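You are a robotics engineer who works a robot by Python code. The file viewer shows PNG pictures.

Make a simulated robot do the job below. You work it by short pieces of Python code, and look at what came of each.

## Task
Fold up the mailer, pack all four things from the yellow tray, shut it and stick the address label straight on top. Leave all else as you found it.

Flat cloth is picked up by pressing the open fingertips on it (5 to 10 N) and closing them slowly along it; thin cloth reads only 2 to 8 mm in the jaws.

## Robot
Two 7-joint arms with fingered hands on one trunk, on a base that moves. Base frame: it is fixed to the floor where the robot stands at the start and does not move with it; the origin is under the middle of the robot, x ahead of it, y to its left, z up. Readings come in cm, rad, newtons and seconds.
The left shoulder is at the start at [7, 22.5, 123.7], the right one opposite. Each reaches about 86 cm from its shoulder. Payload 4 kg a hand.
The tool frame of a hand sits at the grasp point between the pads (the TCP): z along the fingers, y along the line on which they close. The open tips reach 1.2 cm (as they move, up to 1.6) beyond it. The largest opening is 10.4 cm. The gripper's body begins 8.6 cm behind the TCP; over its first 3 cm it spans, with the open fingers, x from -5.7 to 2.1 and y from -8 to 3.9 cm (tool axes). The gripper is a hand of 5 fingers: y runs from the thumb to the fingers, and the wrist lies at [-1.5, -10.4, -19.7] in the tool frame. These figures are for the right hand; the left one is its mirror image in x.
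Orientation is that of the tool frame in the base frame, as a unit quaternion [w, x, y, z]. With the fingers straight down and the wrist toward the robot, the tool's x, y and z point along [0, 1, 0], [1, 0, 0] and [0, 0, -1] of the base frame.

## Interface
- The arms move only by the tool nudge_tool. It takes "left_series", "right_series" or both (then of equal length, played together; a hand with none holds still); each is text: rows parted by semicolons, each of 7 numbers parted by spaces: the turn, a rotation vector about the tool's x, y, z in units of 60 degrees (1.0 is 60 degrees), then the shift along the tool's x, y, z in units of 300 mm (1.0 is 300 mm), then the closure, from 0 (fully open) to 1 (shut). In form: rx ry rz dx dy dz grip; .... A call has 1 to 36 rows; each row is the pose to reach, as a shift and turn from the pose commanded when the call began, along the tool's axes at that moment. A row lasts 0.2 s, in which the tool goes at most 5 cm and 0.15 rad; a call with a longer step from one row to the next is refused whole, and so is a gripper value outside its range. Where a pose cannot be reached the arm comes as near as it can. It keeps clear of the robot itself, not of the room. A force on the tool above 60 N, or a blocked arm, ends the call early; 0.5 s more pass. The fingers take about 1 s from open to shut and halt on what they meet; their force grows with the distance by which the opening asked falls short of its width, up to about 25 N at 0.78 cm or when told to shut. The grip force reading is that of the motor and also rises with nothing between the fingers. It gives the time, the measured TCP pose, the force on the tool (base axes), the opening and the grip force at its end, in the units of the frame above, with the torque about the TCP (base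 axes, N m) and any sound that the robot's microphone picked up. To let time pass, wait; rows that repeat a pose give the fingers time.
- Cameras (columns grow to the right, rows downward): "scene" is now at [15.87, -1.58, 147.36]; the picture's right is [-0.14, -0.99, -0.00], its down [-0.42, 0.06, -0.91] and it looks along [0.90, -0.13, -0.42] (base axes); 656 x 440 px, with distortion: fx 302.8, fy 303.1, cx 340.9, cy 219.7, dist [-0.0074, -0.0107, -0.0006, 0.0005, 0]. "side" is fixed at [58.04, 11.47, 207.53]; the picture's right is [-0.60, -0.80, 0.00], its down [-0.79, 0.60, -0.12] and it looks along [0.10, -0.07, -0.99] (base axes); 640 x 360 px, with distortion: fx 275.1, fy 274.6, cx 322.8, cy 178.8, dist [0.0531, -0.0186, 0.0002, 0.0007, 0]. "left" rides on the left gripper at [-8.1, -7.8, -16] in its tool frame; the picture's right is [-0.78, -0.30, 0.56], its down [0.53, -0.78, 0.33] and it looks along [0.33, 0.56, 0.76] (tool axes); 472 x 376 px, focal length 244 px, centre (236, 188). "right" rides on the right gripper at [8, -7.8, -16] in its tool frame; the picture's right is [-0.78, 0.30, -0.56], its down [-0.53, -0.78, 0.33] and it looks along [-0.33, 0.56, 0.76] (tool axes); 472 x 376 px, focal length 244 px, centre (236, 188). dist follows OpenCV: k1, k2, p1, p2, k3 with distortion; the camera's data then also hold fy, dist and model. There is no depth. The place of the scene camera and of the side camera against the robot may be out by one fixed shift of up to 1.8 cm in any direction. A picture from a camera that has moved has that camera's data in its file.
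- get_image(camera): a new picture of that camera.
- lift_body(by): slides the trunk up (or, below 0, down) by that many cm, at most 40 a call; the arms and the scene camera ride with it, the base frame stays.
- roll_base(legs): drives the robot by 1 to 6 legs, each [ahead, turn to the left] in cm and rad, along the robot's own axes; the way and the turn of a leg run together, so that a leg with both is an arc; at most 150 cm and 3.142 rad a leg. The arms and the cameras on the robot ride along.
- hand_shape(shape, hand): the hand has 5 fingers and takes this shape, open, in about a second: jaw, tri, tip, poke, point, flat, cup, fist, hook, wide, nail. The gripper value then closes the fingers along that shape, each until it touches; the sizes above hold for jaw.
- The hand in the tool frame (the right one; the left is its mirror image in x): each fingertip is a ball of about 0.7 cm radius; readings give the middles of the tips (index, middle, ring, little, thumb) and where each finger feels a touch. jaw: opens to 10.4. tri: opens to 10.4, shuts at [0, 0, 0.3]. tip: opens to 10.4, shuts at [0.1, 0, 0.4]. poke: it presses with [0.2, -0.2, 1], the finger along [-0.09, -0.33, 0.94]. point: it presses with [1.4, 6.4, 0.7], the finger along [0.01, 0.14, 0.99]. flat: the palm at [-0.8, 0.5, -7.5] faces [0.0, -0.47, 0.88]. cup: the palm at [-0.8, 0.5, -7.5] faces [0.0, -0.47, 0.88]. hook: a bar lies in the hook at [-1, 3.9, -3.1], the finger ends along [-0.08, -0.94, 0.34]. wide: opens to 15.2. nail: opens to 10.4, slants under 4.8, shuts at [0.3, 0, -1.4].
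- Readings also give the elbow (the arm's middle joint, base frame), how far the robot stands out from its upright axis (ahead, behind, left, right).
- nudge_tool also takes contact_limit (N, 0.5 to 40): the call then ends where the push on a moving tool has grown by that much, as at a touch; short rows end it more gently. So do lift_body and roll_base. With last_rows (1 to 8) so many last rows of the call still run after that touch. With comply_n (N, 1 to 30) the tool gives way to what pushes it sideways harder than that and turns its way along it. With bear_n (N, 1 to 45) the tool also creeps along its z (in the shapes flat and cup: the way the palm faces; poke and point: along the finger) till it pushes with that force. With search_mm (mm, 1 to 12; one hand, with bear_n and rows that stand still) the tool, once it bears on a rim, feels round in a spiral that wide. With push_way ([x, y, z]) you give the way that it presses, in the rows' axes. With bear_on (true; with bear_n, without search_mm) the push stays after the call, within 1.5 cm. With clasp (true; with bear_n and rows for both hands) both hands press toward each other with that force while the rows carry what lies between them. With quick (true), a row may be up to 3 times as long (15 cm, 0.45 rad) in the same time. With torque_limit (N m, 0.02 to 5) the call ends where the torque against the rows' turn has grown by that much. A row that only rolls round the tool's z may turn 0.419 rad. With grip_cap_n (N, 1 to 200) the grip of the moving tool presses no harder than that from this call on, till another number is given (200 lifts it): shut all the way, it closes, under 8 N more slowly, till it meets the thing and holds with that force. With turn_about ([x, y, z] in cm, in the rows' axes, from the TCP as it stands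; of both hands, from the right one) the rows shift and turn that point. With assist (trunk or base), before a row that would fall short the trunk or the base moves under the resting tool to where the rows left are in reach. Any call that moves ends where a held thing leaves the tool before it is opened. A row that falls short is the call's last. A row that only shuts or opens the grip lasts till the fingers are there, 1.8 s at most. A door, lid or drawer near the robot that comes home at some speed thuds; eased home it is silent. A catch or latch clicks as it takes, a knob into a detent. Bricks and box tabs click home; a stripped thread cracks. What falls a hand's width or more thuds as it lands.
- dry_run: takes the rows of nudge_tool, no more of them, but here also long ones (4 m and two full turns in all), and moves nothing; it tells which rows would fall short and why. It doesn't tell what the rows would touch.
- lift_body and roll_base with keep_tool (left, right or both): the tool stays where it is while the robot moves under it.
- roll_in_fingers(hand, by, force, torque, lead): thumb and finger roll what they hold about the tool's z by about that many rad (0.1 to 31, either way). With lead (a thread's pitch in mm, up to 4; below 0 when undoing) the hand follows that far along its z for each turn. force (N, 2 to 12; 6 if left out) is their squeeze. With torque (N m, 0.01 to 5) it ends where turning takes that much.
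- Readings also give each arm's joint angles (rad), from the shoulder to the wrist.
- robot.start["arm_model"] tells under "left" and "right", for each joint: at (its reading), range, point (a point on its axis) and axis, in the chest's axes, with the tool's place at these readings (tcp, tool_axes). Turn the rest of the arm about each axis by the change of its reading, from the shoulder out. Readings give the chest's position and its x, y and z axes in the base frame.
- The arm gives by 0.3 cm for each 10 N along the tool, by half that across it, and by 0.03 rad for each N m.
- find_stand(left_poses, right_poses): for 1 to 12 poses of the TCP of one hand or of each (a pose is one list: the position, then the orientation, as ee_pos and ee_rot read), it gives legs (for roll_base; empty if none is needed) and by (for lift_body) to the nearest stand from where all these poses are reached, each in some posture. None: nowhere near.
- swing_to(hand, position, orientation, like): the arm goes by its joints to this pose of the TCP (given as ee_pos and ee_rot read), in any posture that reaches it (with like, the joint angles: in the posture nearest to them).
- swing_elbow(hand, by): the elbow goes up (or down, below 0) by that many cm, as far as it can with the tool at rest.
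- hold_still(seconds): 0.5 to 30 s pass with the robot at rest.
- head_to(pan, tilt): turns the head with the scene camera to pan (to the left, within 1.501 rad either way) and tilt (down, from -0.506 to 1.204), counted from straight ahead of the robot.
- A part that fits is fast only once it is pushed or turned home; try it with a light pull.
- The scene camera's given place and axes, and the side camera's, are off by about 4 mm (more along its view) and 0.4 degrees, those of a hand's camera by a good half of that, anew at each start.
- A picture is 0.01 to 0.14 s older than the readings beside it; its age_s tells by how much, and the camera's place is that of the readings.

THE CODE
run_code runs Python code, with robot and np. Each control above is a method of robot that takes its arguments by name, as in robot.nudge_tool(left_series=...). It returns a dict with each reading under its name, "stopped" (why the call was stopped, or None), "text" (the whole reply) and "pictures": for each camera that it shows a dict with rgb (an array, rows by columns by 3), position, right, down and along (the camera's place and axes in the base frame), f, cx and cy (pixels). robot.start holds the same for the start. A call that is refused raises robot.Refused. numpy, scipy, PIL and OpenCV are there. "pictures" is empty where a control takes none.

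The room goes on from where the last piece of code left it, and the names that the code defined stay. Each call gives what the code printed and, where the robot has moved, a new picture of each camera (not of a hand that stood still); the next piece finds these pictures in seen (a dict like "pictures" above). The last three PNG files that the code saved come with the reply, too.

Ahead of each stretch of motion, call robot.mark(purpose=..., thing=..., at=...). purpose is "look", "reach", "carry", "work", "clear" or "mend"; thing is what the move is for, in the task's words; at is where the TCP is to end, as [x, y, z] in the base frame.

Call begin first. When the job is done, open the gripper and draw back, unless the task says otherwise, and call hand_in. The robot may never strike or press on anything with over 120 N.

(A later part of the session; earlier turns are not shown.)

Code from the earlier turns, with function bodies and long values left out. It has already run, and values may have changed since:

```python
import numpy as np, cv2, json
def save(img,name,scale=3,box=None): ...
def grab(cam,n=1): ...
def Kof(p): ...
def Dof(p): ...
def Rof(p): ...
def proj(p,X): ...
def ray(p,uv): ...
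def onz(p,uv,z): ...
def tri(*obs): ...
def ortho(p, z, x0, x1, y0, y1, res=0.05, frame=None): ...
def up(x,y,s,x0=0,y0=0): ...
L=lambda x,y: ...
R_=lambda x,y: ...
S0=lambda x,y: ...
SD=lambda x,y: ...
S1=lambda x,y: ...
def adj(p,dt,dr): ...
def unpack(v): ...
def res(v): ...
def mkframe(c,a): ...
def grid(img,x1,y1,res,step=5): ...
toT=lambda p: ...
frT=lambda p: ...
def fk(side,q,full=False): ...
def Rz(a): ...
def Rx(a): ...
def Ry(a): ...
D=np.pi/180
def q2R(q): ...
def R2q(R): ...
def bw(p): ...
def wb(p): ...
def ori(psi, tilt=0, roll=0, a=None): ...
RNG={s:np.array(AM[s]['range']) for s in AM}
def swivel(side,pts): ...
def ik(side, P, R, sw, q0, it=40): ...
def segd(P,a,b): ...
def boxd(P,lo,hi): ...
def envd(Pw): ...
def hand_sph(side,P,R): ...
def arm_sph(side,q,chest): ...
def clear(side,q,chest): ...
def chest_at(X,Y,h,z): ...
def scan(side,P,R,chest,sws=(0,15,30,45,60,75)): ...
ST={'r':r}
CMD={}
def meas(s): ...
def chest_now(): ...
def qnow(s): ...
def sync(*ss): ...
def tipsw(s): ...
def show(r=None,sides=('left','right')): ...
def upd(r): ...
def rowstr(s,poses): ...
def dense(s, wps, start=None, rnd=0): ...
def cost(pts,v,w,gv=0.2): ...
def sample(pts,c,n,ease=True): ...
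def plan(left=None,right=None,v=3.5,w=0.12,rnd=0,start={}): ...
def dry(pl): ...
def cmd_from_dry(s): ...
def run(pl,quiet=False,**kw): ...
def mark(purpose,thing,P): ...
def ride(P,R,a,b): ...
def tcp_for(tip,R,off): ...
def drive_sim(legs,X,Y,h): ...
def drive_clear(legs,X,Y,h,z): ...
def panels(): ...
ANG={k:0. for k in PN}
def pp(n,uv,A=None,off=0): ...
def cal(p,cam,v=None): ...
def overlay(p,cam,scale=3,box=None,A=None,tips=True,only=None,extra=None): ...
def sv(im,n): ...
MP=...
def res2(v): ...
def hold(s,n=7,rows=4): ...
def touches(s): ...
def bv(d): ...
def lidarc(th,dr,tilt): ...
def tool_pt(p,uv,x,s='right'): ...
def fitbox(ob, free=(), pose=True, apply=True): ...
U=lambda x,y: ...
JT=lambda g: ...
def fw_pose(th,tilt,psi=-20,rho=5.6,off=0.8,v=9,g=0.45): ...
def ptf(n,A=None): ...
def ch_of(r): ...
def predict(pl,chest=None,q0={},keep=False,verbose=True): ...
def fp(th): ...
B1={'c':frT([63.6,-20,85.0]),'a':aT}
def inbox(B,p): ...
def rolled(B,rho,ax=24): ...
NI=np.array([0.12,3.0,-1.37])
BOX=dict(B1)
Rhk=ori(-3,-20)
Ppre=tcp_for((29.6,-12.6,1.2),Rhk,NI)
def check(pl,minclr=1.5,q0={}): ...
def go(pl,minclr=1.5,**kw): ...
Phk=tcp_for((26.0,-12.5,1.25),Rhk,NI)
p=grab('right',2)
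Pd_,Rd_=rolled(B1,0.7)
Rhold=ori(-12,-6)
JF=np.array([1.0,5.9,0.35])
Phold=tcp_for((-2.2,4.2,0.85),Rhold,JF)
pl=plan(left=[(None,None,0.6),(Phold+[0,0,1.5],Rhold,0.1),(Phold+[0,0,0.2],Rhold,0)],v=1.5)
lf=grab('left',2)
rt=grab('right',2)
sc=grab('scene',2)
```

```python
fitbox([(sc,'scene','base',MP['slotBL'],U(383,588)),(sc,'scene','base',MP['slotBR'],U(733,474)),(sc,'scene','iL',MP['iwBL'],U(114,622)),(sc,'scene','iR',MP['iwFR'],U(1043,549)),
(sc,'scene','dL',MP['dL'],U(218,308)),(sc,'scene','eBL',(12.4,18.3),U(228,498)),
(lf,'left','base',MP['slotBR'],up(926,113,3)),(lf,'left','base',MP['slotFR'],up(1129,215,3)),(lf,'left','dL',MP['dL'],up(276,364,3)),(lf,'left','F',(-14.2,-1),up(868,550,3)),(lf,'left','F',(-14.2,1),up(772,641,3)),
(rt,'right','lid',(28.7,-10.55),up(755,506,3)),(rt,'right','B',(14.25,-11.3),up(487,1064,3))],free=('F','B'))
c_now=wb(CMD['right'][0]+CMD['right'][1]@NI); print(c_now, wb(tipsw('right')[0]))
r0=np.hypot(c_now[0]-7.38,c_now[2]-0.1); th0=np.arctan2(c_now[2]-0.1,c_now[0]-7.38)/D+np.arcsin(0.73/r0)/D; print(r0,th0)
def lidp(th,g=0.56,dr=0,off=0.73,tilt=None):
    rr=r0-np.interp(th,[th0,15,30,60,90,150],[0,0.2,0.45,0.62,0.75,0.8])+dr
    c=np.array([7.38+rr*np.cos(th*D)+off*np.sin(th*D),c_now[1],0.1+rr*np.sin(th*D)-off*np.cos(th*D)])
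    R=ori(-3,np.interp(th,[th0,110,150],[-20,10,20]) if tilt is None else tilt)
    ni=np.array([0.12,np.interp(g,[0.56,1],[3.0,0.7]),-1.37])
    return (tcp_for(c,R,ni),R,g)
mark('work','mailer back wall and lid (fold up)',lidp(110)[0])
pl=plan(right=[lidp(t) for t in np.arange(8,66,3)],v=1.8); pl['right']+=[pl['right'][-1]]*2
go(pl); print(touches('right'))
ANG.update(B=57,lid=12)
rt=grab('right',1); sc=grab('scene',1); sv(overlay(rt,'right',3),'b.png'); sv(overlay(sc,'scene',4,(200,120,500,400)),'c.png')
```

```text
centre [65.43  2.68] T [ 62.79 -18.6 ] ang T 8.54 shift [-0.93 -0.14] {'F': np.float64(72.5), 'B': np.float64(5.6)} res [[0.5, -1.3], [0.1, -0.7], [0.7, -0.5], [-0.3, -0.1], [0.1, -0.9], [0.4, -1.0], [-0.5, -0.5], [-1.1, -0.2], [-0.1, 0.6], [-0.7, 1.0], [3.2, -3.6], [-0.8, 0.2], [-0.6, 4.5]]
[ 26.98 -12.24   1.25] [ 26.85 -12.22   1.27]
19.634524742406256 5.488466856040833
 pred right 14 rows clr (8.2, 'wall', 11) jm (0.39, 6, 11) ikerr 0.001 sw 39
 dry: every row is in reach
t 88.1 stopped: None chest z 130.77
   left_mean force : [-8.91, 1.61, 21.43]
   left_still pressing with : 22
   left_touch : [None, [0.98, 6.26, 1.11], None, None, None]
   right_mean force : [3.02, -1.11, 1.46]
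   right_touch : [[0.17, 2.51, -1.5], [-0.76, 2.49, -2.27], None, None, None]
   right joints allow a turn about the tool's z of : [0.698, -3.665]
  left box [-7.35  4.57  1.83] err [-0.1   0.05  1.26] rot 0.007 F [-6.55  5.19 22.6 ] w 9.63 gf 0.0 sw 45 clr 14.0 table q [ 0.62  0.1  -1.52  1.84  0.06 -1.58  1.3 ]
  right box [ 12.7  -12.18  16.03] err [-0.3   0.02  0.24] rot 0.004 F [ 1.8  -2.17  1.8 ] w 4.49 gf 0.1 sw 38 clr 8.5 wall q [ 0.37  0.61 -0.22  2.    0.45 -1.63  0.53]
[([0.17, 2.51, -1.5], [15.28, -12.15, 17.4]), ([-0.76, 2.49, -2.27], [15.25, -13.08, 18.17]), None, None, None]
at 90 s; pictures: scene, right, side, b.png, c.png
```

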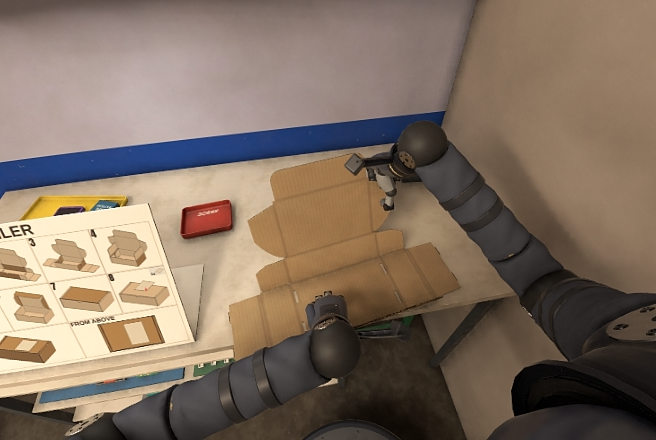

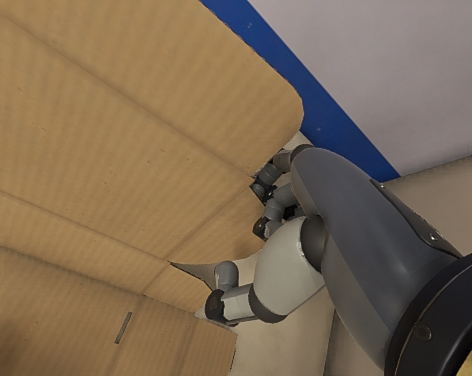

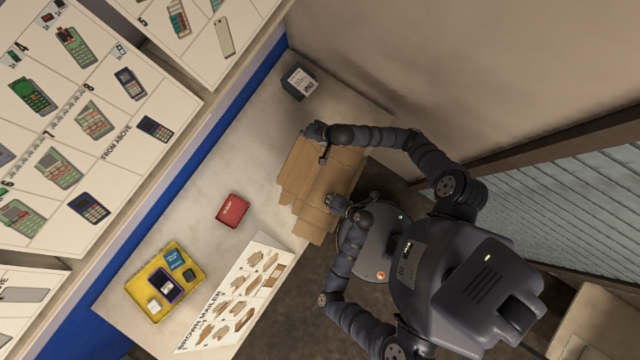

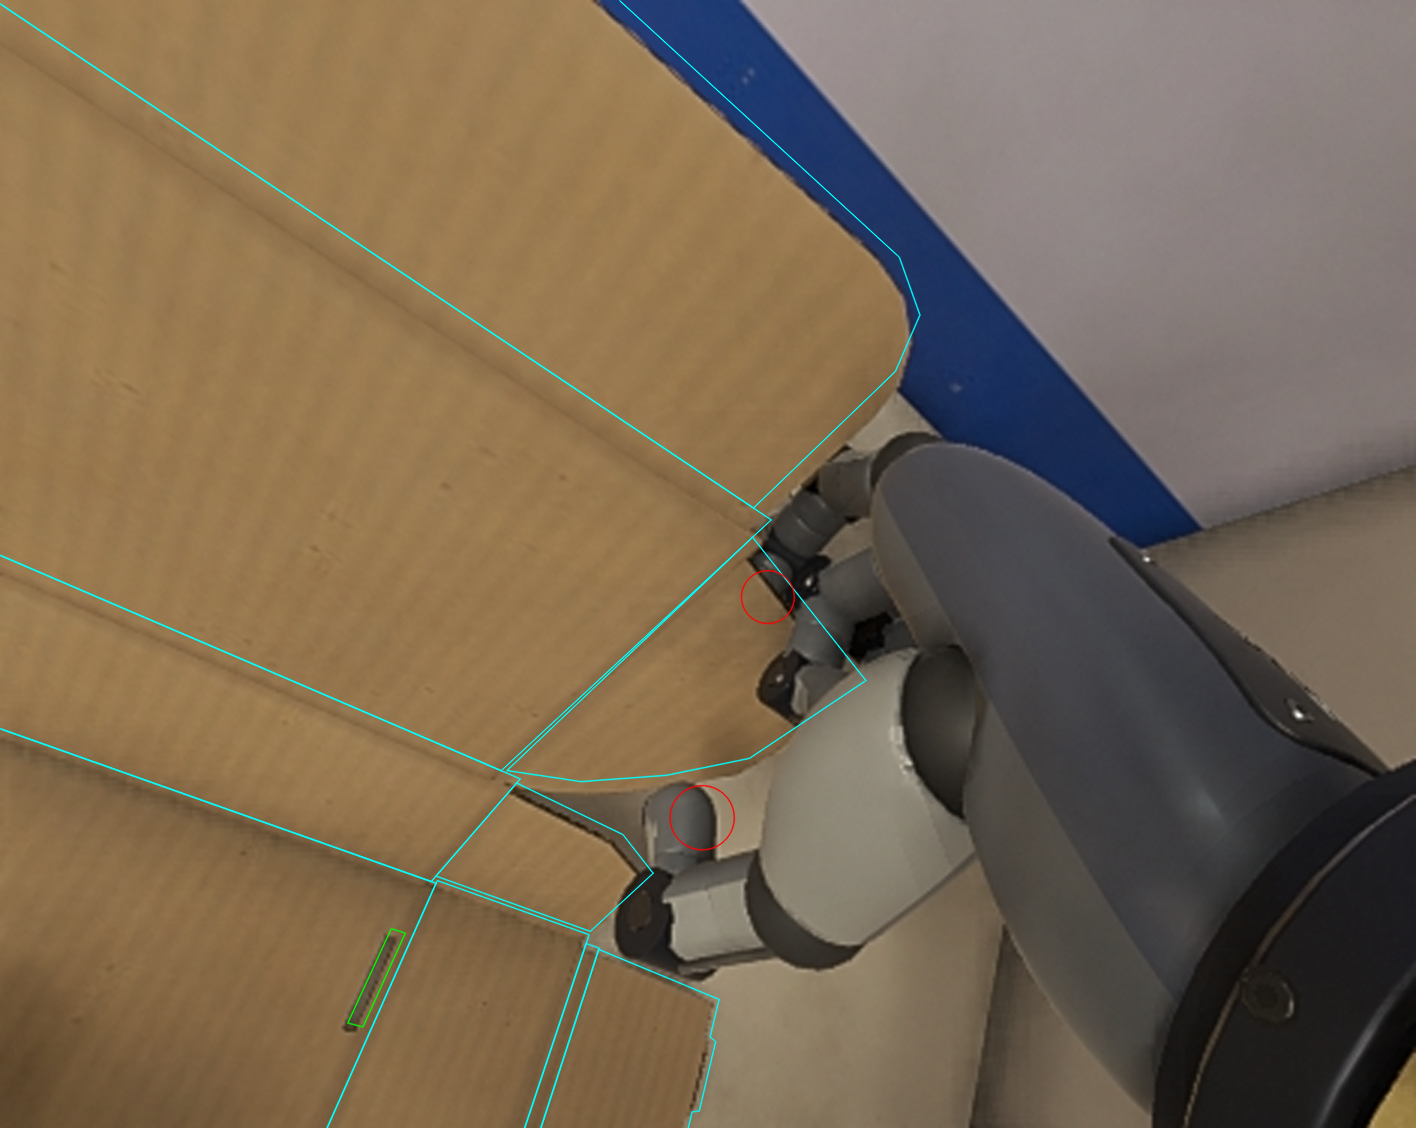

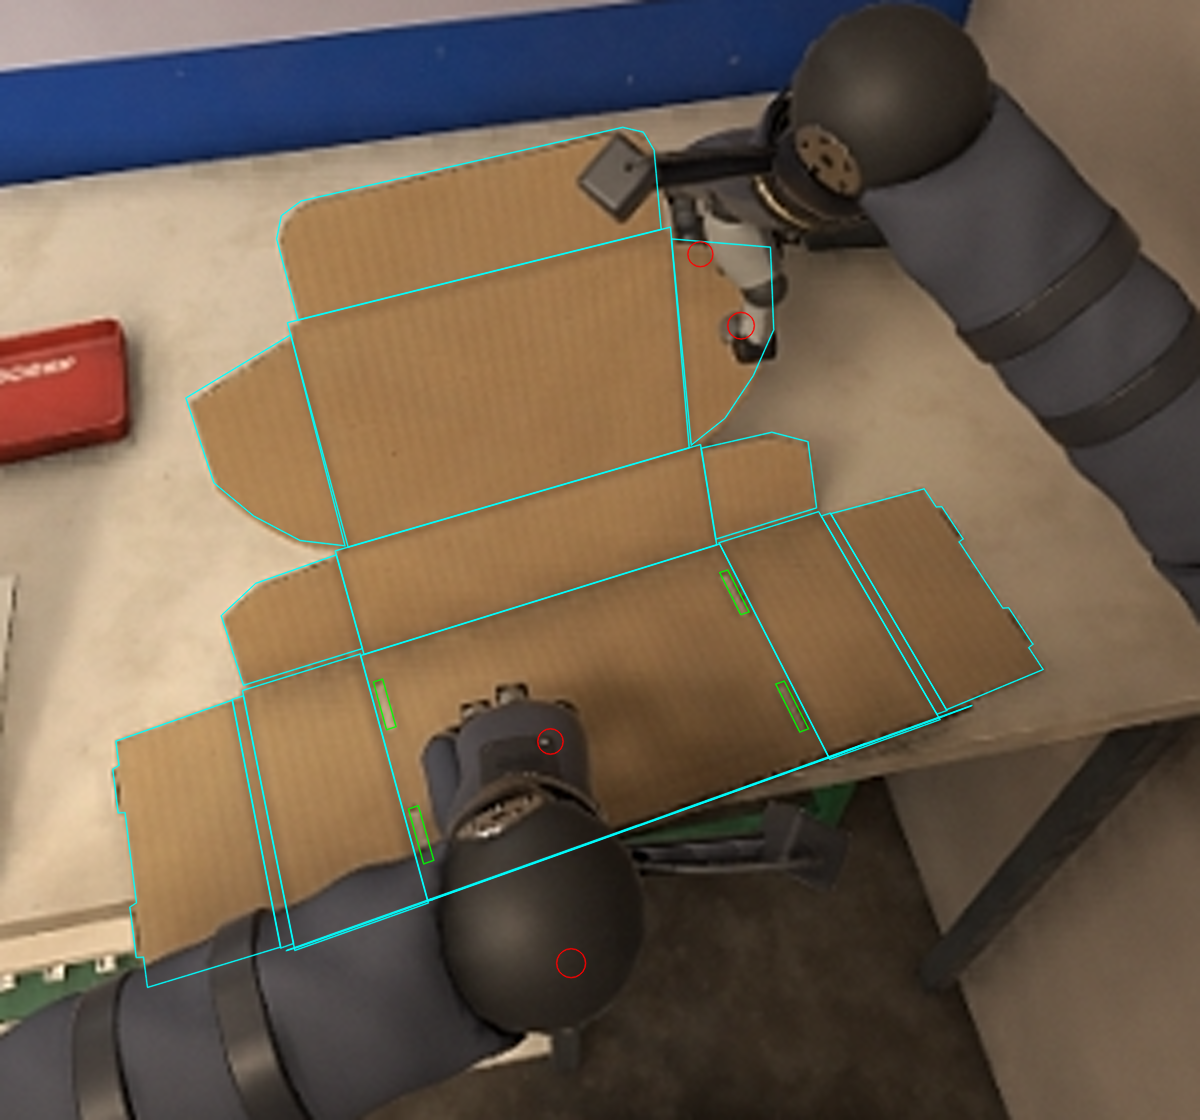

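```python
def after_move(dz,dx):
    ch=chest_now(); ch2=(ch[0]+[0,0,dz]+ch[1][:,0]*dx,ch[1]); q={}
    for s in CMD:
        qq=qnow(s)
        for t in np.linspace(0.1,1,10):
            c=ch[0]+(ch2[0]-ch[0])*t; qq,e=ik(s,ch[1].T@(CMD[s][0]-c),ch[1].T@CMD[s][1],None,qq)
        q[s]=qq
    return ch2,q
pl=plan(right=[lidp(t) for t in np.arange(68,150,3)],v=1.8)
for dz,dx in [(12,0),(12,-5),(8,-8),(0,-12),(0,-16)]:
    ch2,q=after_move(dz,dx); print(dz,dx,q); predict(pl,ch2,q)
```

```text
12 0 {'left': array([ 0.51,  0.07, -1.62,  1.44, -0.06, -1.22,  1.4 ]), 'right': array([ 0.19,  0.55, -0.28,  1.8 ,  0.32, -1.28,  0.51])}
 pred right 17 rows clr (0.2, 'wall', 10) jmargin (0.22, 4, 9) ikerr 0.000 sw 49 [-0.85  0.26 -0.02  2.1  -0.59 -0.36  0.88]
12 -5 {'left': array([ 0.57,  0.05, -1.57,  1.33,  0.01, -1.13,  1.33]), 'right': array([ 0.35,  0.5 , -0.32,  1.61,  0.33, -1.25,  0.45])}
 pred right 17 rows clr (-0.2, 'wall', 11) jmargin (0.32, 4, 10) ikerr 0.000 sw 40 [-0.69  0.34 -0.09  2.06 -0.51 -0.48  0.87]
8 -8 {'left': array([ 0.64,  0.06, -1.51,  1.4 ,  0.1 , -1.19,  1.25]), 'right': array([ 0.48,  0.49, -0.33,  1.56,  0.36, -1.32,  0.43])}
 pred right 17 rows clr (-1.4, 'wall', 11) jmargin (0.27, 4, 11) ikerr 0.001 sw 41 [-0.61  0.44 -0.13  2.16 -0.39 -0.65  0.84]
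0 -12 {'left': array([ 0.75,  0.08, -1.4 ,  1.51,  0.23, -1.32,  1.14]), 'right': array([ 0.69,  0.47, -0.34,  1.49,  0.41, -1.47,  0.39])}
 pred right 17 rows clr (-2.9, 'wall', 14) jmargin (0.16, 4, 13) ikerr 0.001 sw 43 [-0.44  0.58 -0.14  2.33 -0.18 -0.95  0.77]
0 -16 {'left': array([ 0.8 ,  0.05, -1.37,  1.38,  0.29, -1.24,  1.07]), 'right': array([ 0.81,  0.41, -0.37,  1.28,  0.39, -1.39,  0.34])}
 pred right 17 rows clr (-2.7, 'wall', 14) jmargin (0.26, 4, 14) ikerr 0.001 sw 42 [-0.29  0.58 -0.19  2.24 -0.13 -0.98  0.76]
at 90 s; pictures: none, as the robot has not moved
```

```python
print(BOX); print(ANG)
show()
p=grab('scene',3); save(p['rgb'],'a.png',2)
p2=grab('side',3); save(p2['rgb'],'b.png',2)
```

```text
{'c': array([65.43,  2.68, 85.  ]), 'a': np.float64(0.47798091197878795)}
{'base': 0.0, 'F': np.float64(72.5401345014781), 'B': 57, 'lid': 12, 'tuck': 0.0, 'eFL': 0.0, 'eBL': 0.0, 'oL': 0, 'sL': 0.0, 'iL': 0.0, 'dL': 0.0, 'eFR': 0.0, 'eBR': 0.0, 'oR': 0.0, 'sR': 0.0, 'iR': 0.0, 'dR': 0.0, 'z': 0, 'pitch': 0, 'roll': 0}
t 88.1 stopped: None chest z 130.77
   left_mean force : [-8.91, 1.61, 21.43]
   left_still pressing with : 22
   left_touch : [None, [0.98, 6.26, 1.11], None, None, None]
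   right_mean force : [3.02, -1.11, 1.46]
   right_touch : [[0.17, 2.51, -1.5], [-0.76, 2.49, -2.27], None, None, None]
   right joints allow a turn about the tool's z of : [0.698, -3.665]
  left box [-7.35  4.57  1.83] err [-0.1   0.05  1.26] rot 0.007 F [-6.55  5.19 22.6 ] w 9.63 gf 0.0 sw 45 clr 14.0 table q [ 0.62  0.1  -1.52  1.84  0.06 -1.58  1.3 ]
  right box [ 12.7  -12.18  16.03] err [-0.3   0.02  0.24] rot 0.004 F [ 1.8  -2.17  1.8 ] w 4.49 gf 0.1 sw 38 clr 8.5 wall q [ 0.37  0.61 -0.22  2.    0.45 -1.63  0.53]
at 96 s; pictures: a.png, b.png
```

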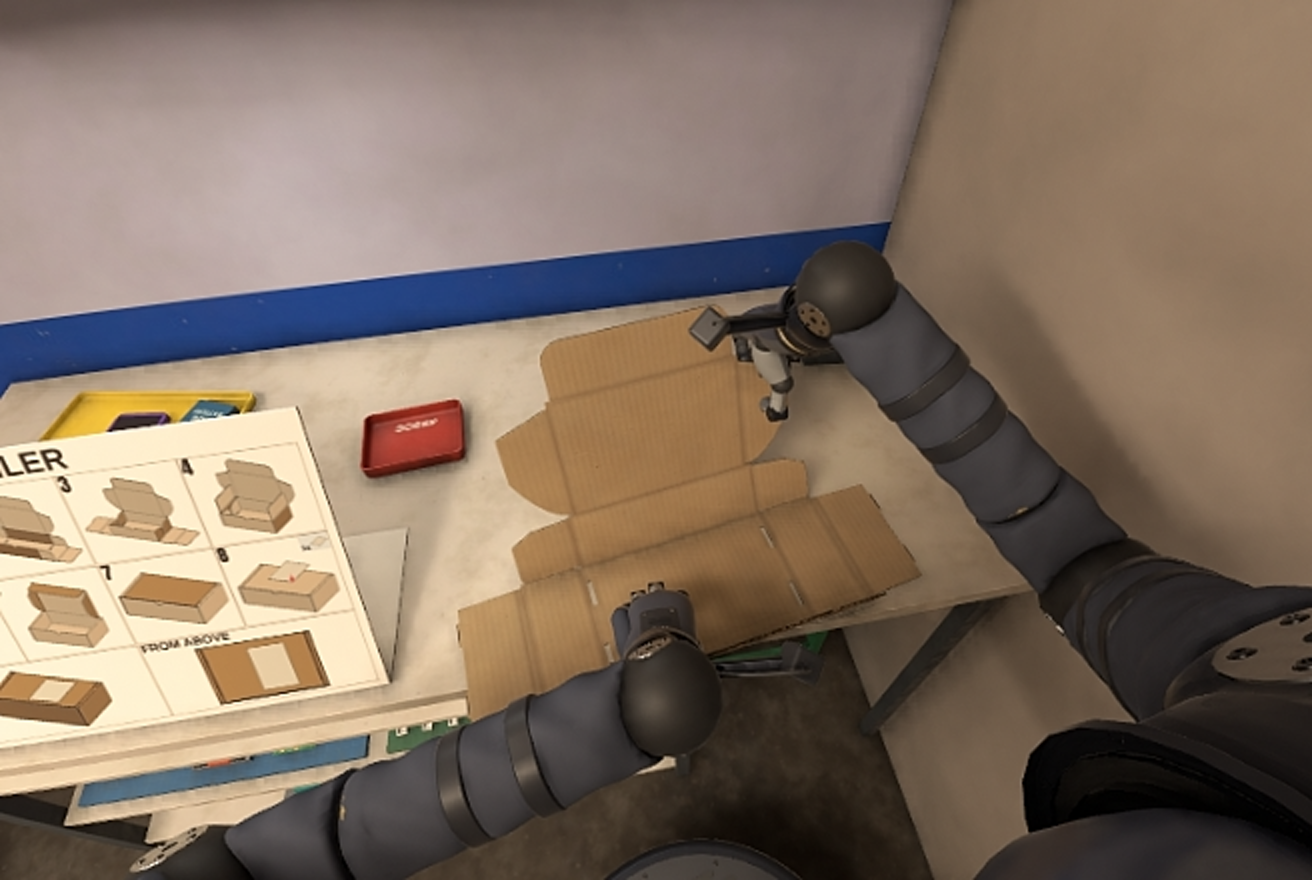

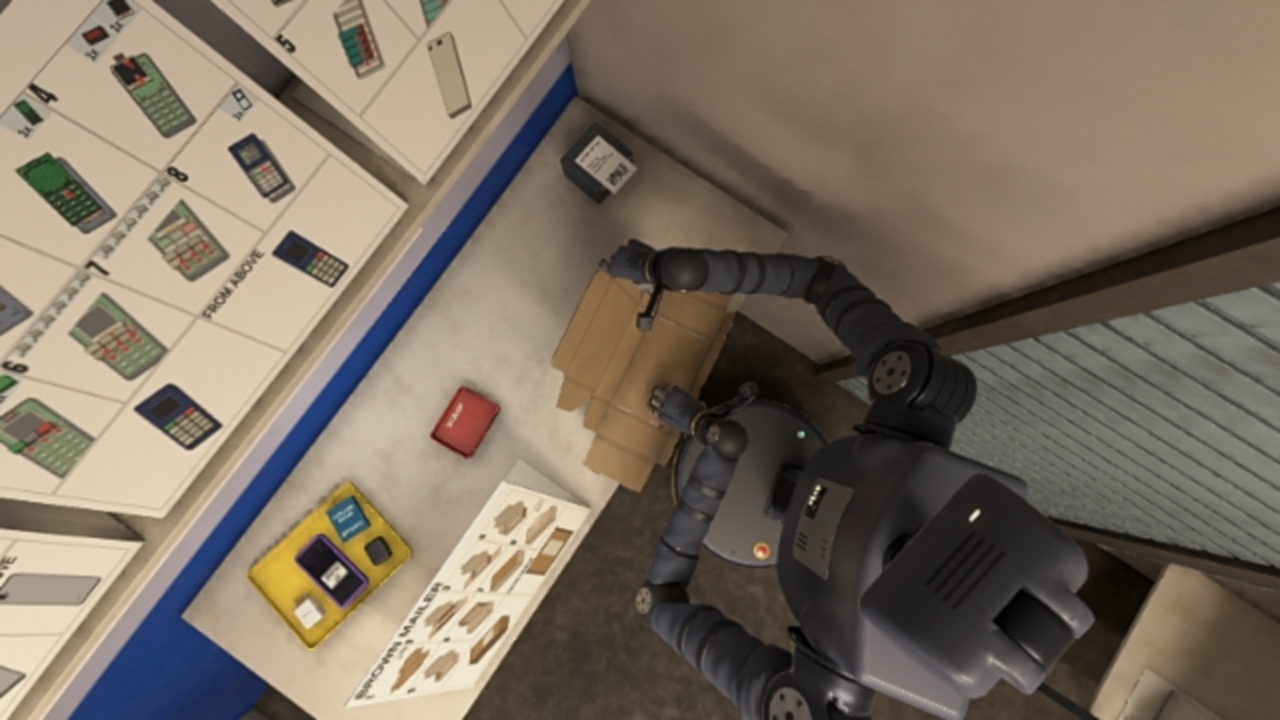

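```python
def sim_path(s,rows,ch,q):
    worst=(99,'',0); wm=(9,0,0); we=0; sws=[]
    for i,(P,R,g) in enumerate(rows):
        q,e=ik(s,ch[1].T@(P-ch[0]),ch[1].T@R,None,q); c,k=clear(s,q,ch); m=np.minimum(q-RNG[s][:,0],RNG[s][:,1]-q)
        if c<worst[0]: worst=(round(float(c),1),k,i)
        if m.min()<wm[0]: wm=(round(float(m.min()),2),int(m.argmin())+1,i)
        we=max(we,e)
    return worst,wm,round(float(we),3),round(swivel(s,fk(s,q,True)[2])/D),q
def set_sw(s,ch,q,sw,pose=None):
    P,R=(pose or CMD[s])[:2]; s0=swivel(s,fk(s,q,True)[2])
    for x in np.linspace(s0,sw*D,6)[1:]: q,e=ik(s,ch[1].T@(P-ch[0]),ch[1].T@R,x,q)
    return q
for dz,dx in [(13,0),(13,-5),(13,-10),(6,-10),(0,-15)]:
    ch2,q=after_move(dz,dx)
    print('dz',dz,'dx',dx,'sw after',{s:round(swivel(s,fk(s,q[s],True)[2])/D) for s in q},'qL',q['left'])
    for sw in (0,15):
        q1=set_sw('right',ch2,q['right'],sw); el=ch2[0]+ch2[1]@fk('right',q1,True)[2][3]; el0=ch2[0]+ch2[1]@fk('right',q['right'],True)[2][3]
        for te_ in (5,20):
            rows=[lidp(th,tilt=np.interp(th,[65,142],[-3,te_])) for th in np.arange(68,143,3)]
            print('   sw',sw,'elbow dz %.1f'%(el[2]-el0[2]),'q6 %.2f'%q1[5],'tilt',te_,sim_path('right',rows,ch2,q1))
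```

```text
dz 13 dx 0 sw after {'left': 44, 'right': 40} qL [ 0.5   0.06 -1.62  1.4  -0.07 -1.19  1.4 ]
   sw 0 elbow dz -4.6 q6 -1.35 tilt 5 ((18.1, 'wall', 24), (0.22, 4, 18), 0.001, 10, array([-0.67, -0.1 ,  0.23,  2.24,  0.17, -0.85, -0.14]))
   sw 0 elbow dz -4.6 q6 -1.35 tilt 20 ((16.4, 'wall', 24), (0.26, 4, 17), 0.001, 21, array([-0.78, -0.06,  0.19,  2.14,  0.24, -0.38, -0.17]))
   sw 15 elbow dz -3.9 q6 -1.33 tilt 5 ((10.5, 'wall', 19), (0.22, 4, 18), 0.001, 26, array([-0.7 ,  0.13,  0.11,  2.24,  0.05, -0.83,  0.18]))
   sw 15 elbow dz -3.9 q6 -1.33 tilt 20 ((11.0, 'wall', 15), (0.26, 4, 17), 0.001, 29, array([-0.8 ,  0.06,  0.11,  2.14, -0.04, -0.37,  0.19]))
dz 13 dx -5 sw after {'left': 49, 'right': 37} qL [ 0.56  0.04 -1.57  1.29  0.   -1.1   1.33]
   sw 0 elbow dz -3.8 q6 -1.30 tilt 5 ((16.9, 'wall', 24), (0.32, 4, 20), 0.001, 5, array([-0.5 , -0.06,  0.21,  2.17,  0.11, -0.94, -0.09]))
   sw 0 elbow dz -3.8 q6 -1.30 tilt 20 ((15.9, 'wall', 24), (0.35, 2, 24), 0.001, 10, array([-0.62, -0.05,  0.18,  2.08,  0.16, -0.49, -0.11]))
   sw 15 elbow dz -3.2 q6 -1.29 tilt 5 ((9.3, 'wall', 23), (0.32, 4, 20), 0.001, 22, array([-0.53,  0.18,  0.06,  2.17,  0.04, -0.92,  0.23]))
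   sw 15 elbow dz -3.2 q6 -1.29 tilt 20 ((9.9, 'wall', 16), (0.35, 4, 17), 0.001, 20, array([-0.64,  0.1 ,  0.08,  2.08, -0.08, -0.48,  0.25]))
dz 13 dx -10 sw after {'left': 52, 'right': 35} qL [ 0.62 -0.   -1.53  1.15  0.08 -1.    1.25]
   sw 0 elbow dz -3.0 q6 -1.23 tilt 5 ((15.8, 'wall', 24), (0.37, 2, 24), 0.001, 3, array([-0.34, -0.03,  0.18,  2.07,  0.07, -1.  , -0.05]))
   sw 0 elbow dz -3.0 q6 -1.23 tilt 20 ((15.3, 'wall', 24), (0.37, 2, 24), 0.001, 5, array([-0.47, -0.04,  0.17,  2.01,  0.09, -0.56, -0.06]))
   sw 15 elbow dz -2.4 q6 -1.22 tilt 5 ((8.3, 'wall', 24), (0.44, 4, 22), 0.001, 20, array([-0.36,  0.22,  0.02,  2.07,  0.04, -0.99,  0.26]))
   sw 15 elbow dz -2.4 q6 -1.22 tilt 20 ((9.0, 'wall', 19), (0.46, 4, 19), 0.001, 18, array([-0.48,  0.14,  0.04,  2.01, -0.1 , -0.56,  0.29]))
dz 6 dx -10 sw after {'left': 52, 'right': 35} qL [ 0.68  0.06 -1.48  1.4   0.15 -1.2   1.21]
   sw 0 elbow dz -3.4 q6 -1.43 tilt 5 ((15.8, 'wall', 24), (0.25, 4, 23), 0.001, 3, array([-0.29, -0.03,  0.2 ,  2.26,  0.07, -1.25, -0.05]))
   sw 0 elbow dz -3.4 q6 -1.43 tilt 20 ((15.7, 'wall', 24), (0.26, 4, 20), 0.001, 4, array([-0.46, -0.05,  0.19,  2.23,  0.09, -0.79, -0.06]))
   sw 15 elbow dz -2.8 q6 -1.41 tilt 5 ((7.7, 'wall', 24), (0.25, 4, 23), 0.001, 20, array([-0.32,  0.24,  0.05,  2.26,  0.08, -1.23,  0.26]))
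   sw 15 elbow dz -2.8 q6 -1.41 tilt 20 ((8.2, 'wall', 22), (0.26, 4, 20), 0.001, 19, array([-0.48,  0.18,  0.06,  2.23, -0.05, -0.79,  0.28]))
dz 0 dx -15 sw after {'left': 54, 'right': 32} qL [ 0.79  0.05 -1.38  1.42  0.28 -1.26  1.09]
   sw 0 elbow dz -2.8 q6 -1.48 tilt 5 ((14.5, 'wall', 0), (0.26, 4, 24), 0.001, 2, array([-0.04,  0.02,  0.17,  2.25,  0.04, -1.49, -0.01]))
   sw 0 elbow dz -2.8 q6 -1.48 tilt 20 ((14.5, 'wall', 0), (0.24, 4, 24), 0.001, 2, array([-0.23, -0.01,  0.17,  2.28,  0.05, -1.06, -0.02]))
   sw 15 elbow dz -2.1 q6 -1.46 tilt 5 ((6.9, 'wall', 24), (0.26, 4, 24), 0.001, 20, array([-0.06,  0.29,  0.02,  2.25,  0.14, -1.47,  0.28]))
   sw 15 elbow dz -2.1 q6 -1.46 tilt 20 ((6.6, 'wall', 24), (0.24, 4, 24), 0.001, 20, array([-0.26,  0.26,  0.03,  2.28,  0.  , -1.06,  0.31]))
at 96 s; pictures: none, as the robot has not moved
```

```python
mark('work','mailer back wall and lid',meas('right')[0])
r=upd(robot.lift_body(by=13,keep_tool='both')); print(r['text'][:600]); show(r)
```

```text
clock: 99.0
left_ee_pos: [56.97, 3.27, 86.69]
left_ee_rot: [-0.019, 0.6, 0.799, -0.025]
left_contact_force: [-8.0, 2.4, 22.2]
left_still pressing with: 22
left_wrist_torque: [0.61, -1.09, 0.33]
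left_grip_width: 9.61
left_gripper_force: 0.1
left_shape: jaw
left_fingertips: [[-0.59, 5.83, 0.33], [1.11, 5.86, 0.44], [2.85, 5.92, 0.0], [4.26, 5.64, -1.92], [0.0, -5.89, 0.25]]
left_touch: [-, [0.87, 6.19, 1.14], -, -, -]
left_joint angles: [0.503, 0.072, -1.613, 1.447, -0.073, -1.229, 1.395]
left_elbow: [29.54, 26.05, 114.82]
right_ee_pos: [82.5, -2.22, 100.99]
right_ee_rot: [-0.013, 0.542, 0.84, -
t 99.0 stopped: None chest z 143.66
   left_still pressing with : 22
   left_touch : [None, [0.87, 6.19, 1.14], None, None, None]
   right_touch : [[0.15, 2.46, -1.56], [-0.87, 2.51, -2.32], None, None, None]
  left box [-7.25  4.41  1.69] err [-0.   -0.11  1.12] rot 0.006 F [-6.    5.81 22.2 ] w 9.61 gf 0.1 sw 44 clr 13.8 table q [ 0.5   0.07 -1.61  1.45 -0.07 -1.23  1.4 ]
  right box [ 12.9  -12.2   15.99] err [-0.1 -0.   0.2] rot 0.004 F [ 2.27 -0.84  2.8 ] w 4.58 gf 0.1 sw 41 clr 8.7 wall q [ 0.19  0.56 -0.3   1.79  0.31 -1.26  0.53]
at 100 s; pictures: scene, side
```

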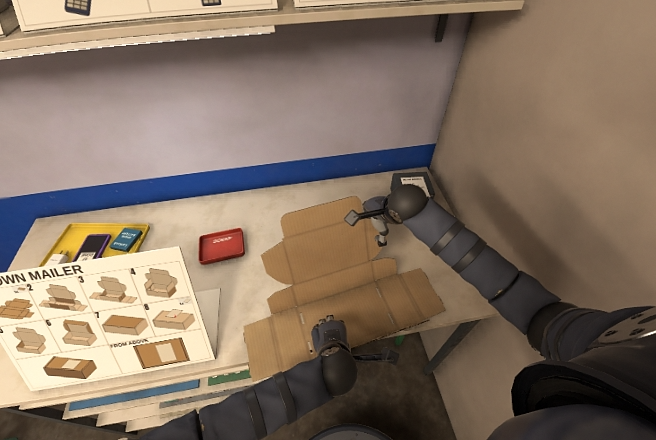

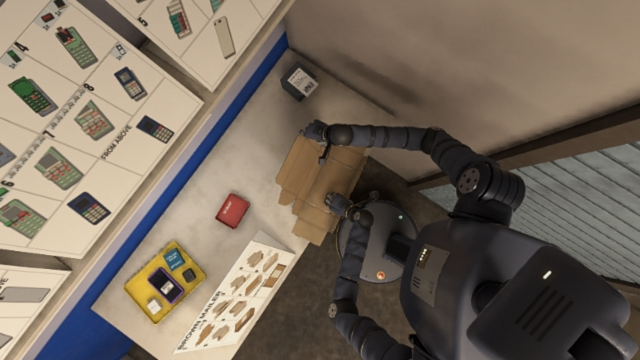

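```python
ch=chest_now(); q=qnow('right')
el0=ch[0]+ch[1]@fk('right',q,True)[2][3]
for sw in (0,5,10,15,20):
    q1=set_sw('right',ch,q,sw); el=ch[0]+ch[1]@fk('right',q1,True)[2][3]; print(sw,el-el0,q1)
print(ST['r']['right_elbow'],el0)
r=upd(robot.swing_elbow(hand='right',by=-4.4)); print(r['text'][-400:]); show(r); print(r['right_elbow'])
```

```text
0 [-8.14 13.31 -4.82] [ 0.17  0.03  0.19  1.77  0.03 -1.35 -0.05]
5 [-7.36 11.42 -4.74] [ 0.15  0.1   0.13  1.77  0.07 -1.35  0.02]
10 [-6.5   9.57 -4.51] [ 0.15  0.16  0.07  1.77  0.11 -1.34  0.09]
15 [-5.56  7.79 -4.13] [ 0.15  0.23  0.02  1.77  0.14 -1.33  0.16]
20 [-4.56  6.08 -3.6 ] [ 0.15  0.29 -0.04  1.77  0.18 -1.32  0.23]
[55.57, -30.97, 116.18] [ 55.18 -31.42 116.36]
-, -, -]
right_joint angles: [0.14, 0.227, 0.019, 1.789, 0.141, -1.34, 0.166]
right_elbow: [49.59, -23.48, 112.33]
trunk travel left (down, up): [-93.2, 0.8]
robot x, y, heading: [22.67, -5.41, 0.554]
stands out: [59.6, 27.0, 30.8, 35.7]
chest position: [22.11, -5.45, 143.69]
chest axes: [[0.8477, 0.5305, 0.0024], [-0.5305, 0.8477, -0.0012], [-0.0027, -0.0002, 1.0]]
head pan, tilt: [-0.421, 0.878]
t 102.5 stopped: None chest z 143.69
   left_still pressing with : 22
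   left_touch : [None, [1.03, 6.19, 1.09], None, None, None]
   right_touch : [[0.2, 2.52, -1.54], [-0.77, 2.48, -2.28], None, None, None]
  left box [-7.26  4.41  1.71] err [-0.02 -0.11  1.14] rot 0.005 F [-5.89  3.84 21.7 ] w 9.65 gf 0.0 sw 44 clr 13.9 table q [ 0.5   0.07 -1.61  1.45 -0.07 -1.23  1.4 ]
  right box [ 12.95 -12.21  16.01] err [-0.05 -0.01  0.22] rot 0.006 F [ 2.77 -3.13  1.9 ] w 4.55 gf 0.0 sw 15 clr 17.9 wall q [ 0.14  0.23  0.02  1.79  0.14 -1.34  0.17]
[49.59, -23.48, 112.33]
at 103 s; pictures: scene, side
```

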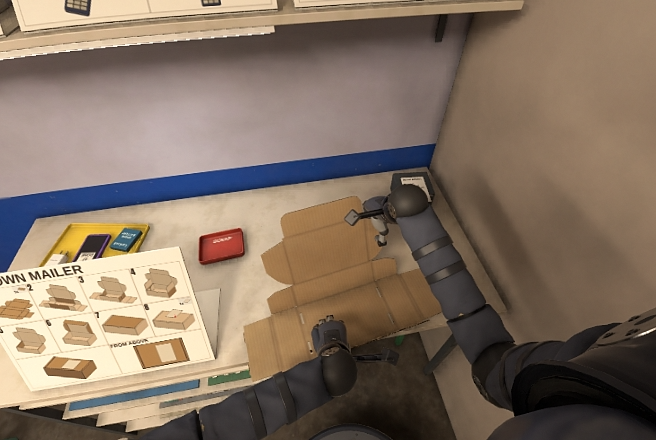

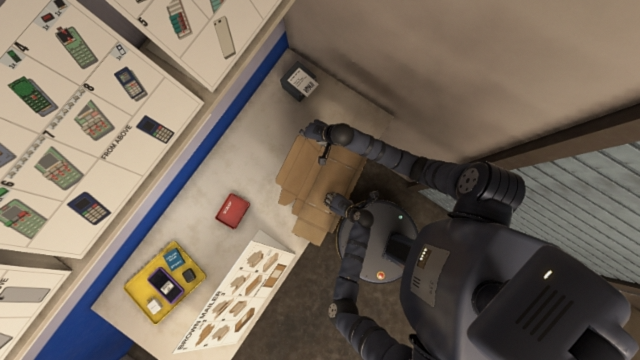

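```python
for s in CMD: print(s,wb(CMD[s][0]),wb(cmd_from_dry(s)[0]))
CMD['left']=cmd_from_dry('left')
Pc,Rc=cmd_from_dry('right'); CMD['right']=(Pc,CMD['right'][1])
wps=[lidp(th) for th in np.arange(68,113,2.)]
mark('work','mailer back wall and lid',wps[-1][0])
r=go(plan(right=wps,v=1.6))
sc=grab('scene',2); ANG['B']=104; ANG['lid']=12
sv(overlay(sc,'scene',4,(200,150,500,400)),'a.png')
rt=grab('right',2); sv(overlay(rt,'right',2),'b.png')
lf=grab('left',2); sv(overlay(lf,'left',2),'c.png')
```

```text
left [-7.25  4.52  0.57] [-7.25  4.51  0.68]
right [ 13.   -12.2   15.79] [ 13.04 -12.15  15.83]
 pred right 11 rows clr (10.9, 'wall', 10) jm (0.26, 4, 10) ikerr 0.001 sw 20
 dry: every row is in reach
t 110.5 stopped: None chest z 143.7
   left_still pressing with : 22
   left_touch : [None, [0.95, 6.21, 0.97], None, None, None]
   right_touch : [[0.11, 2.39, -1.19], None, None, None, None]
   right joints allow a turn about the tool's z of : [0.349, -5.061]
  left box [-7.23  4.38  1.72] err [ 0.02 -0.12  1.04] rot 0.002 F [-5.79  4.69 22.  ] w 9.65 gf 0.0 sw 44 clr 13.9 table q [ 0.5   0.07 -1.61  1.45 -0.07 -1.23  1.39]
  right box [ -1.79 -12.11  16.03] err [-0.07  0.11  0.06] rot 0.005 F [0.59 0.26 0.9 ] w 4.52 gf 0.0 sw 23 clr 9.7 wall q [-0.5   0.22  0.07  2.26  0.04 -0.95  0.26]
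at 116 s; pictures: scene, right, side, a.png, b.png, c.png
```

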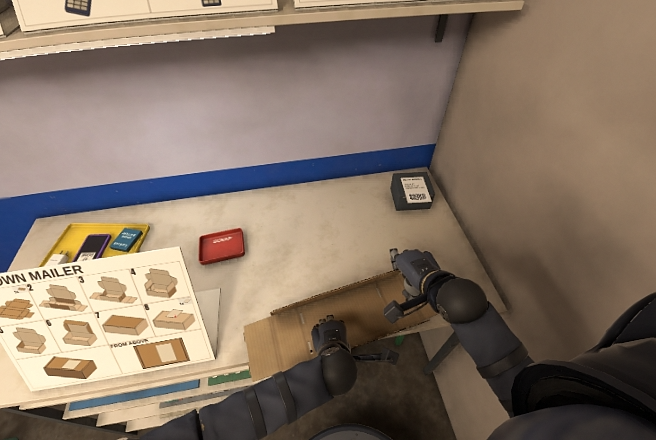

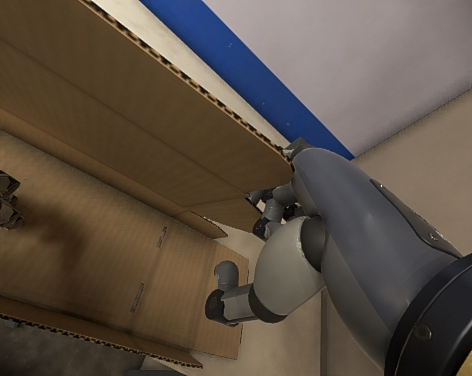

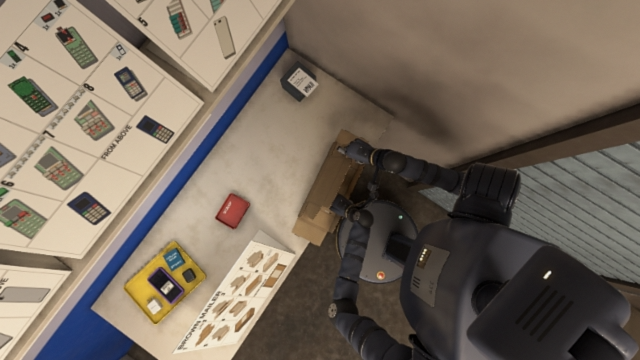

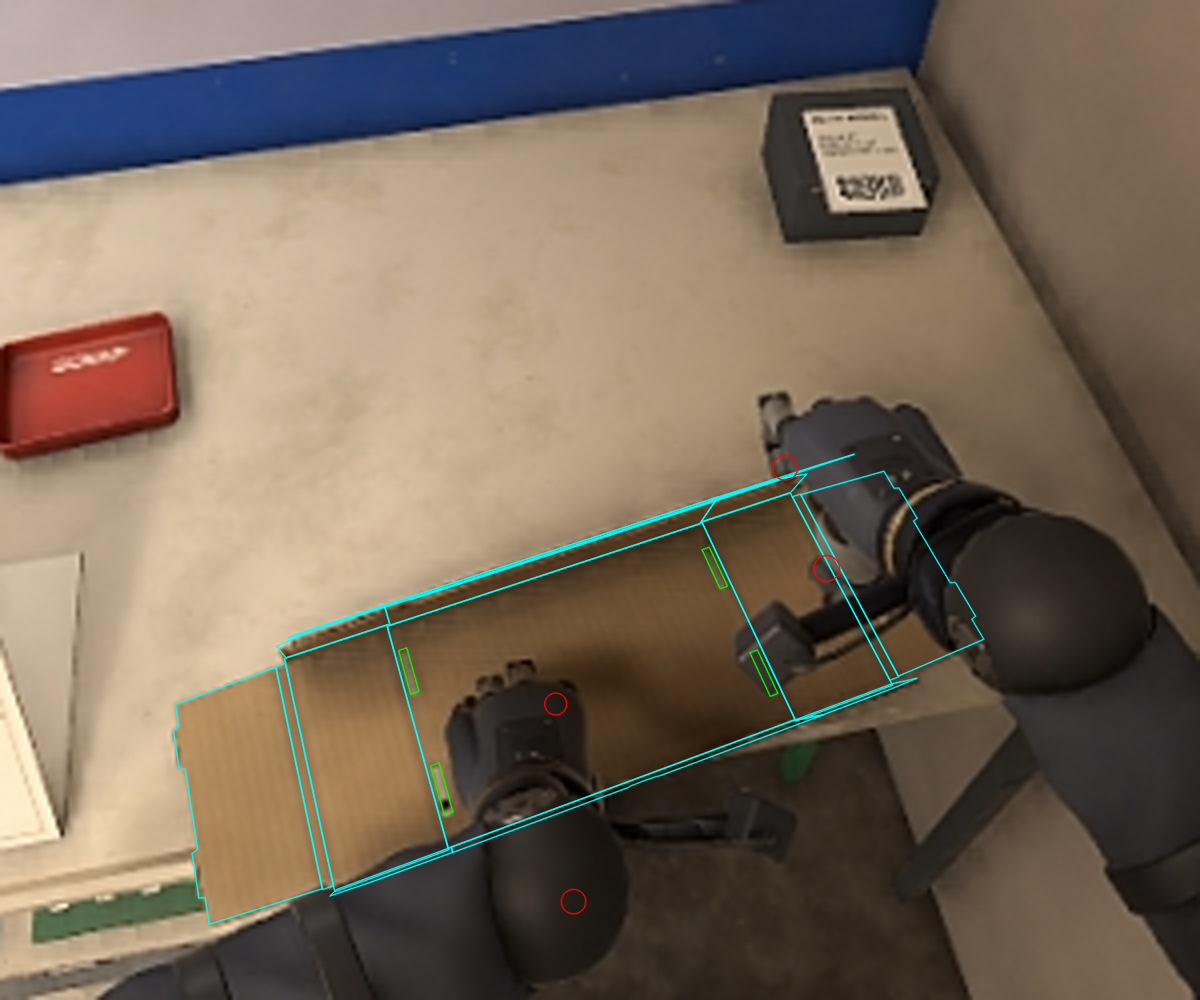

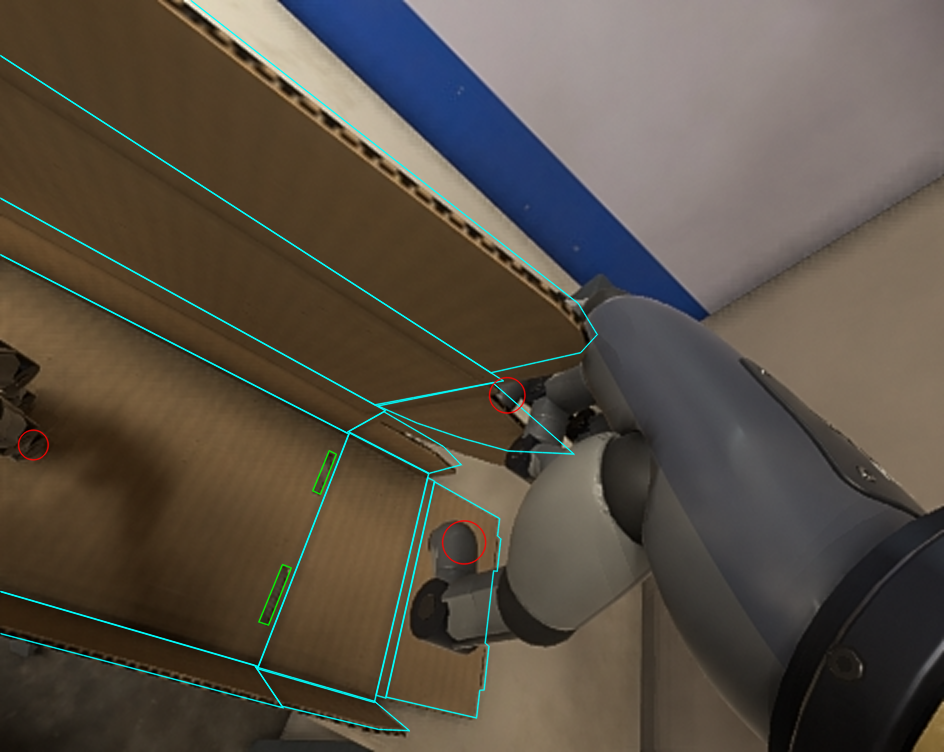

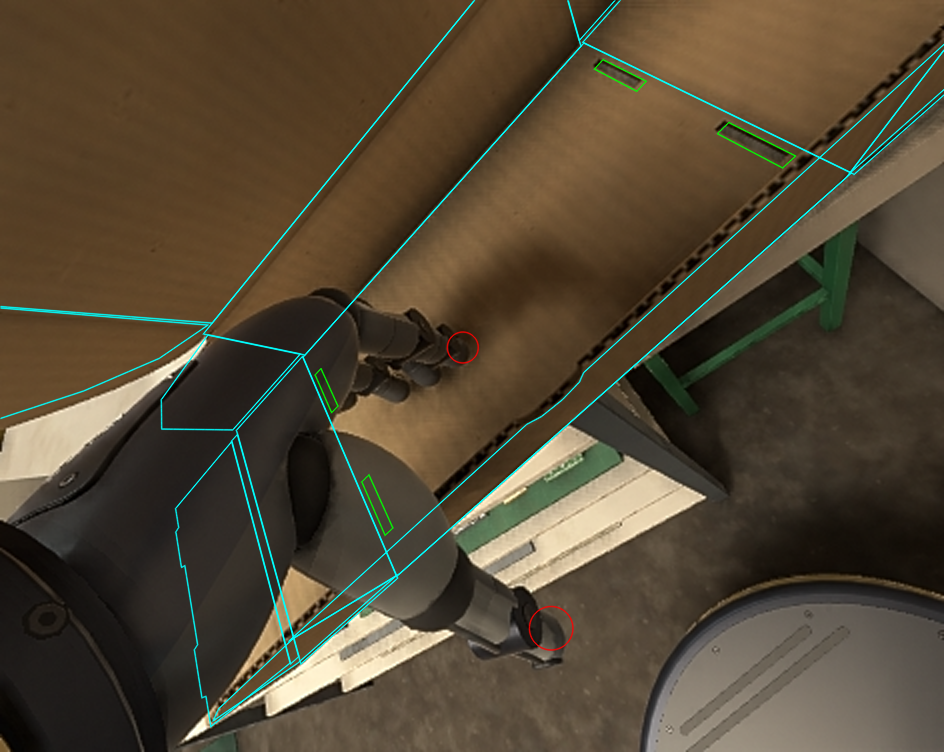

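```python
P0,R0_=cmd_from_dry('left'); R0_=ori(-12,-6); CMD['left']=(P0,R0_)
jf=np.array([1.1,5.86,0.44]); tip0=P0+R0_@jf
wps=[]
for t in np.linspace(-6,12,7)[1:]:
    R=ori(-12,t); d=ori(-12,0)[:,1]*(-(t+6)*D*0.7)
    wps.append((tip0+d-R@jf,R,0))
pl=plan(left=wps,w=0.08)
mark('work','mailer base (hold it down)',wps[-1][0])
r=go(pl,minclr=-5,bear_n=22,bear_on=True,push_way=(R0_.T@np.array([0,0,-1.])).tolist())
print(touches('left'))
lf=grab('left',2); sv(overlay(lf,'left',2),'c.png')
```

```text
pred left 6 rows clr (11.9, 'table', 5) jm (0.47, 2, 0) ikerr 0.001 sw 41
 dry: every row is in reach
t 120.7 stopped: None chest z 143.74
   left_still pressing with : 22
   left_touch : [[-0.73, 5.85, 0.84], [1.19, 6.71, 1.03], None, None, None]
   right_touch : [[0.08, 2.52, -1.21], None, None, None, None]
   left joints allow a turn about the tool's z of : [1.745, -0.524]
  left box [-7.5   4.52 -0.34] err [-0.13 -0.05  1.17] rot 0.000 F [-2.13  0.88 10.4 ] w 9.65 gf 0.0 sw 39 clr 12.5 table q [ 0.39  0.09 -1.71  1.36 -0.55 -1.16  1.67]
  right box [ -1.64 -12.23  15.89] err [ 0.07 -0.01 -0.08] rot 0.004 F [0.23 0.22 0.8 ] w 4.73 gf 0.1 sw 23 clr 9.7 wall q [-0.5   0.22  0.07  2.26  0.04 -0.95  0.26]
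[([-0.73, 5.85, 0.84], [-1.89, 2.63, 0.24]), ([1.19, 6.71, 1.03], [-0.64, 4.33, 0.25]), None, None, None]
at 123 s; pictures: scene, left, side, c.png
```

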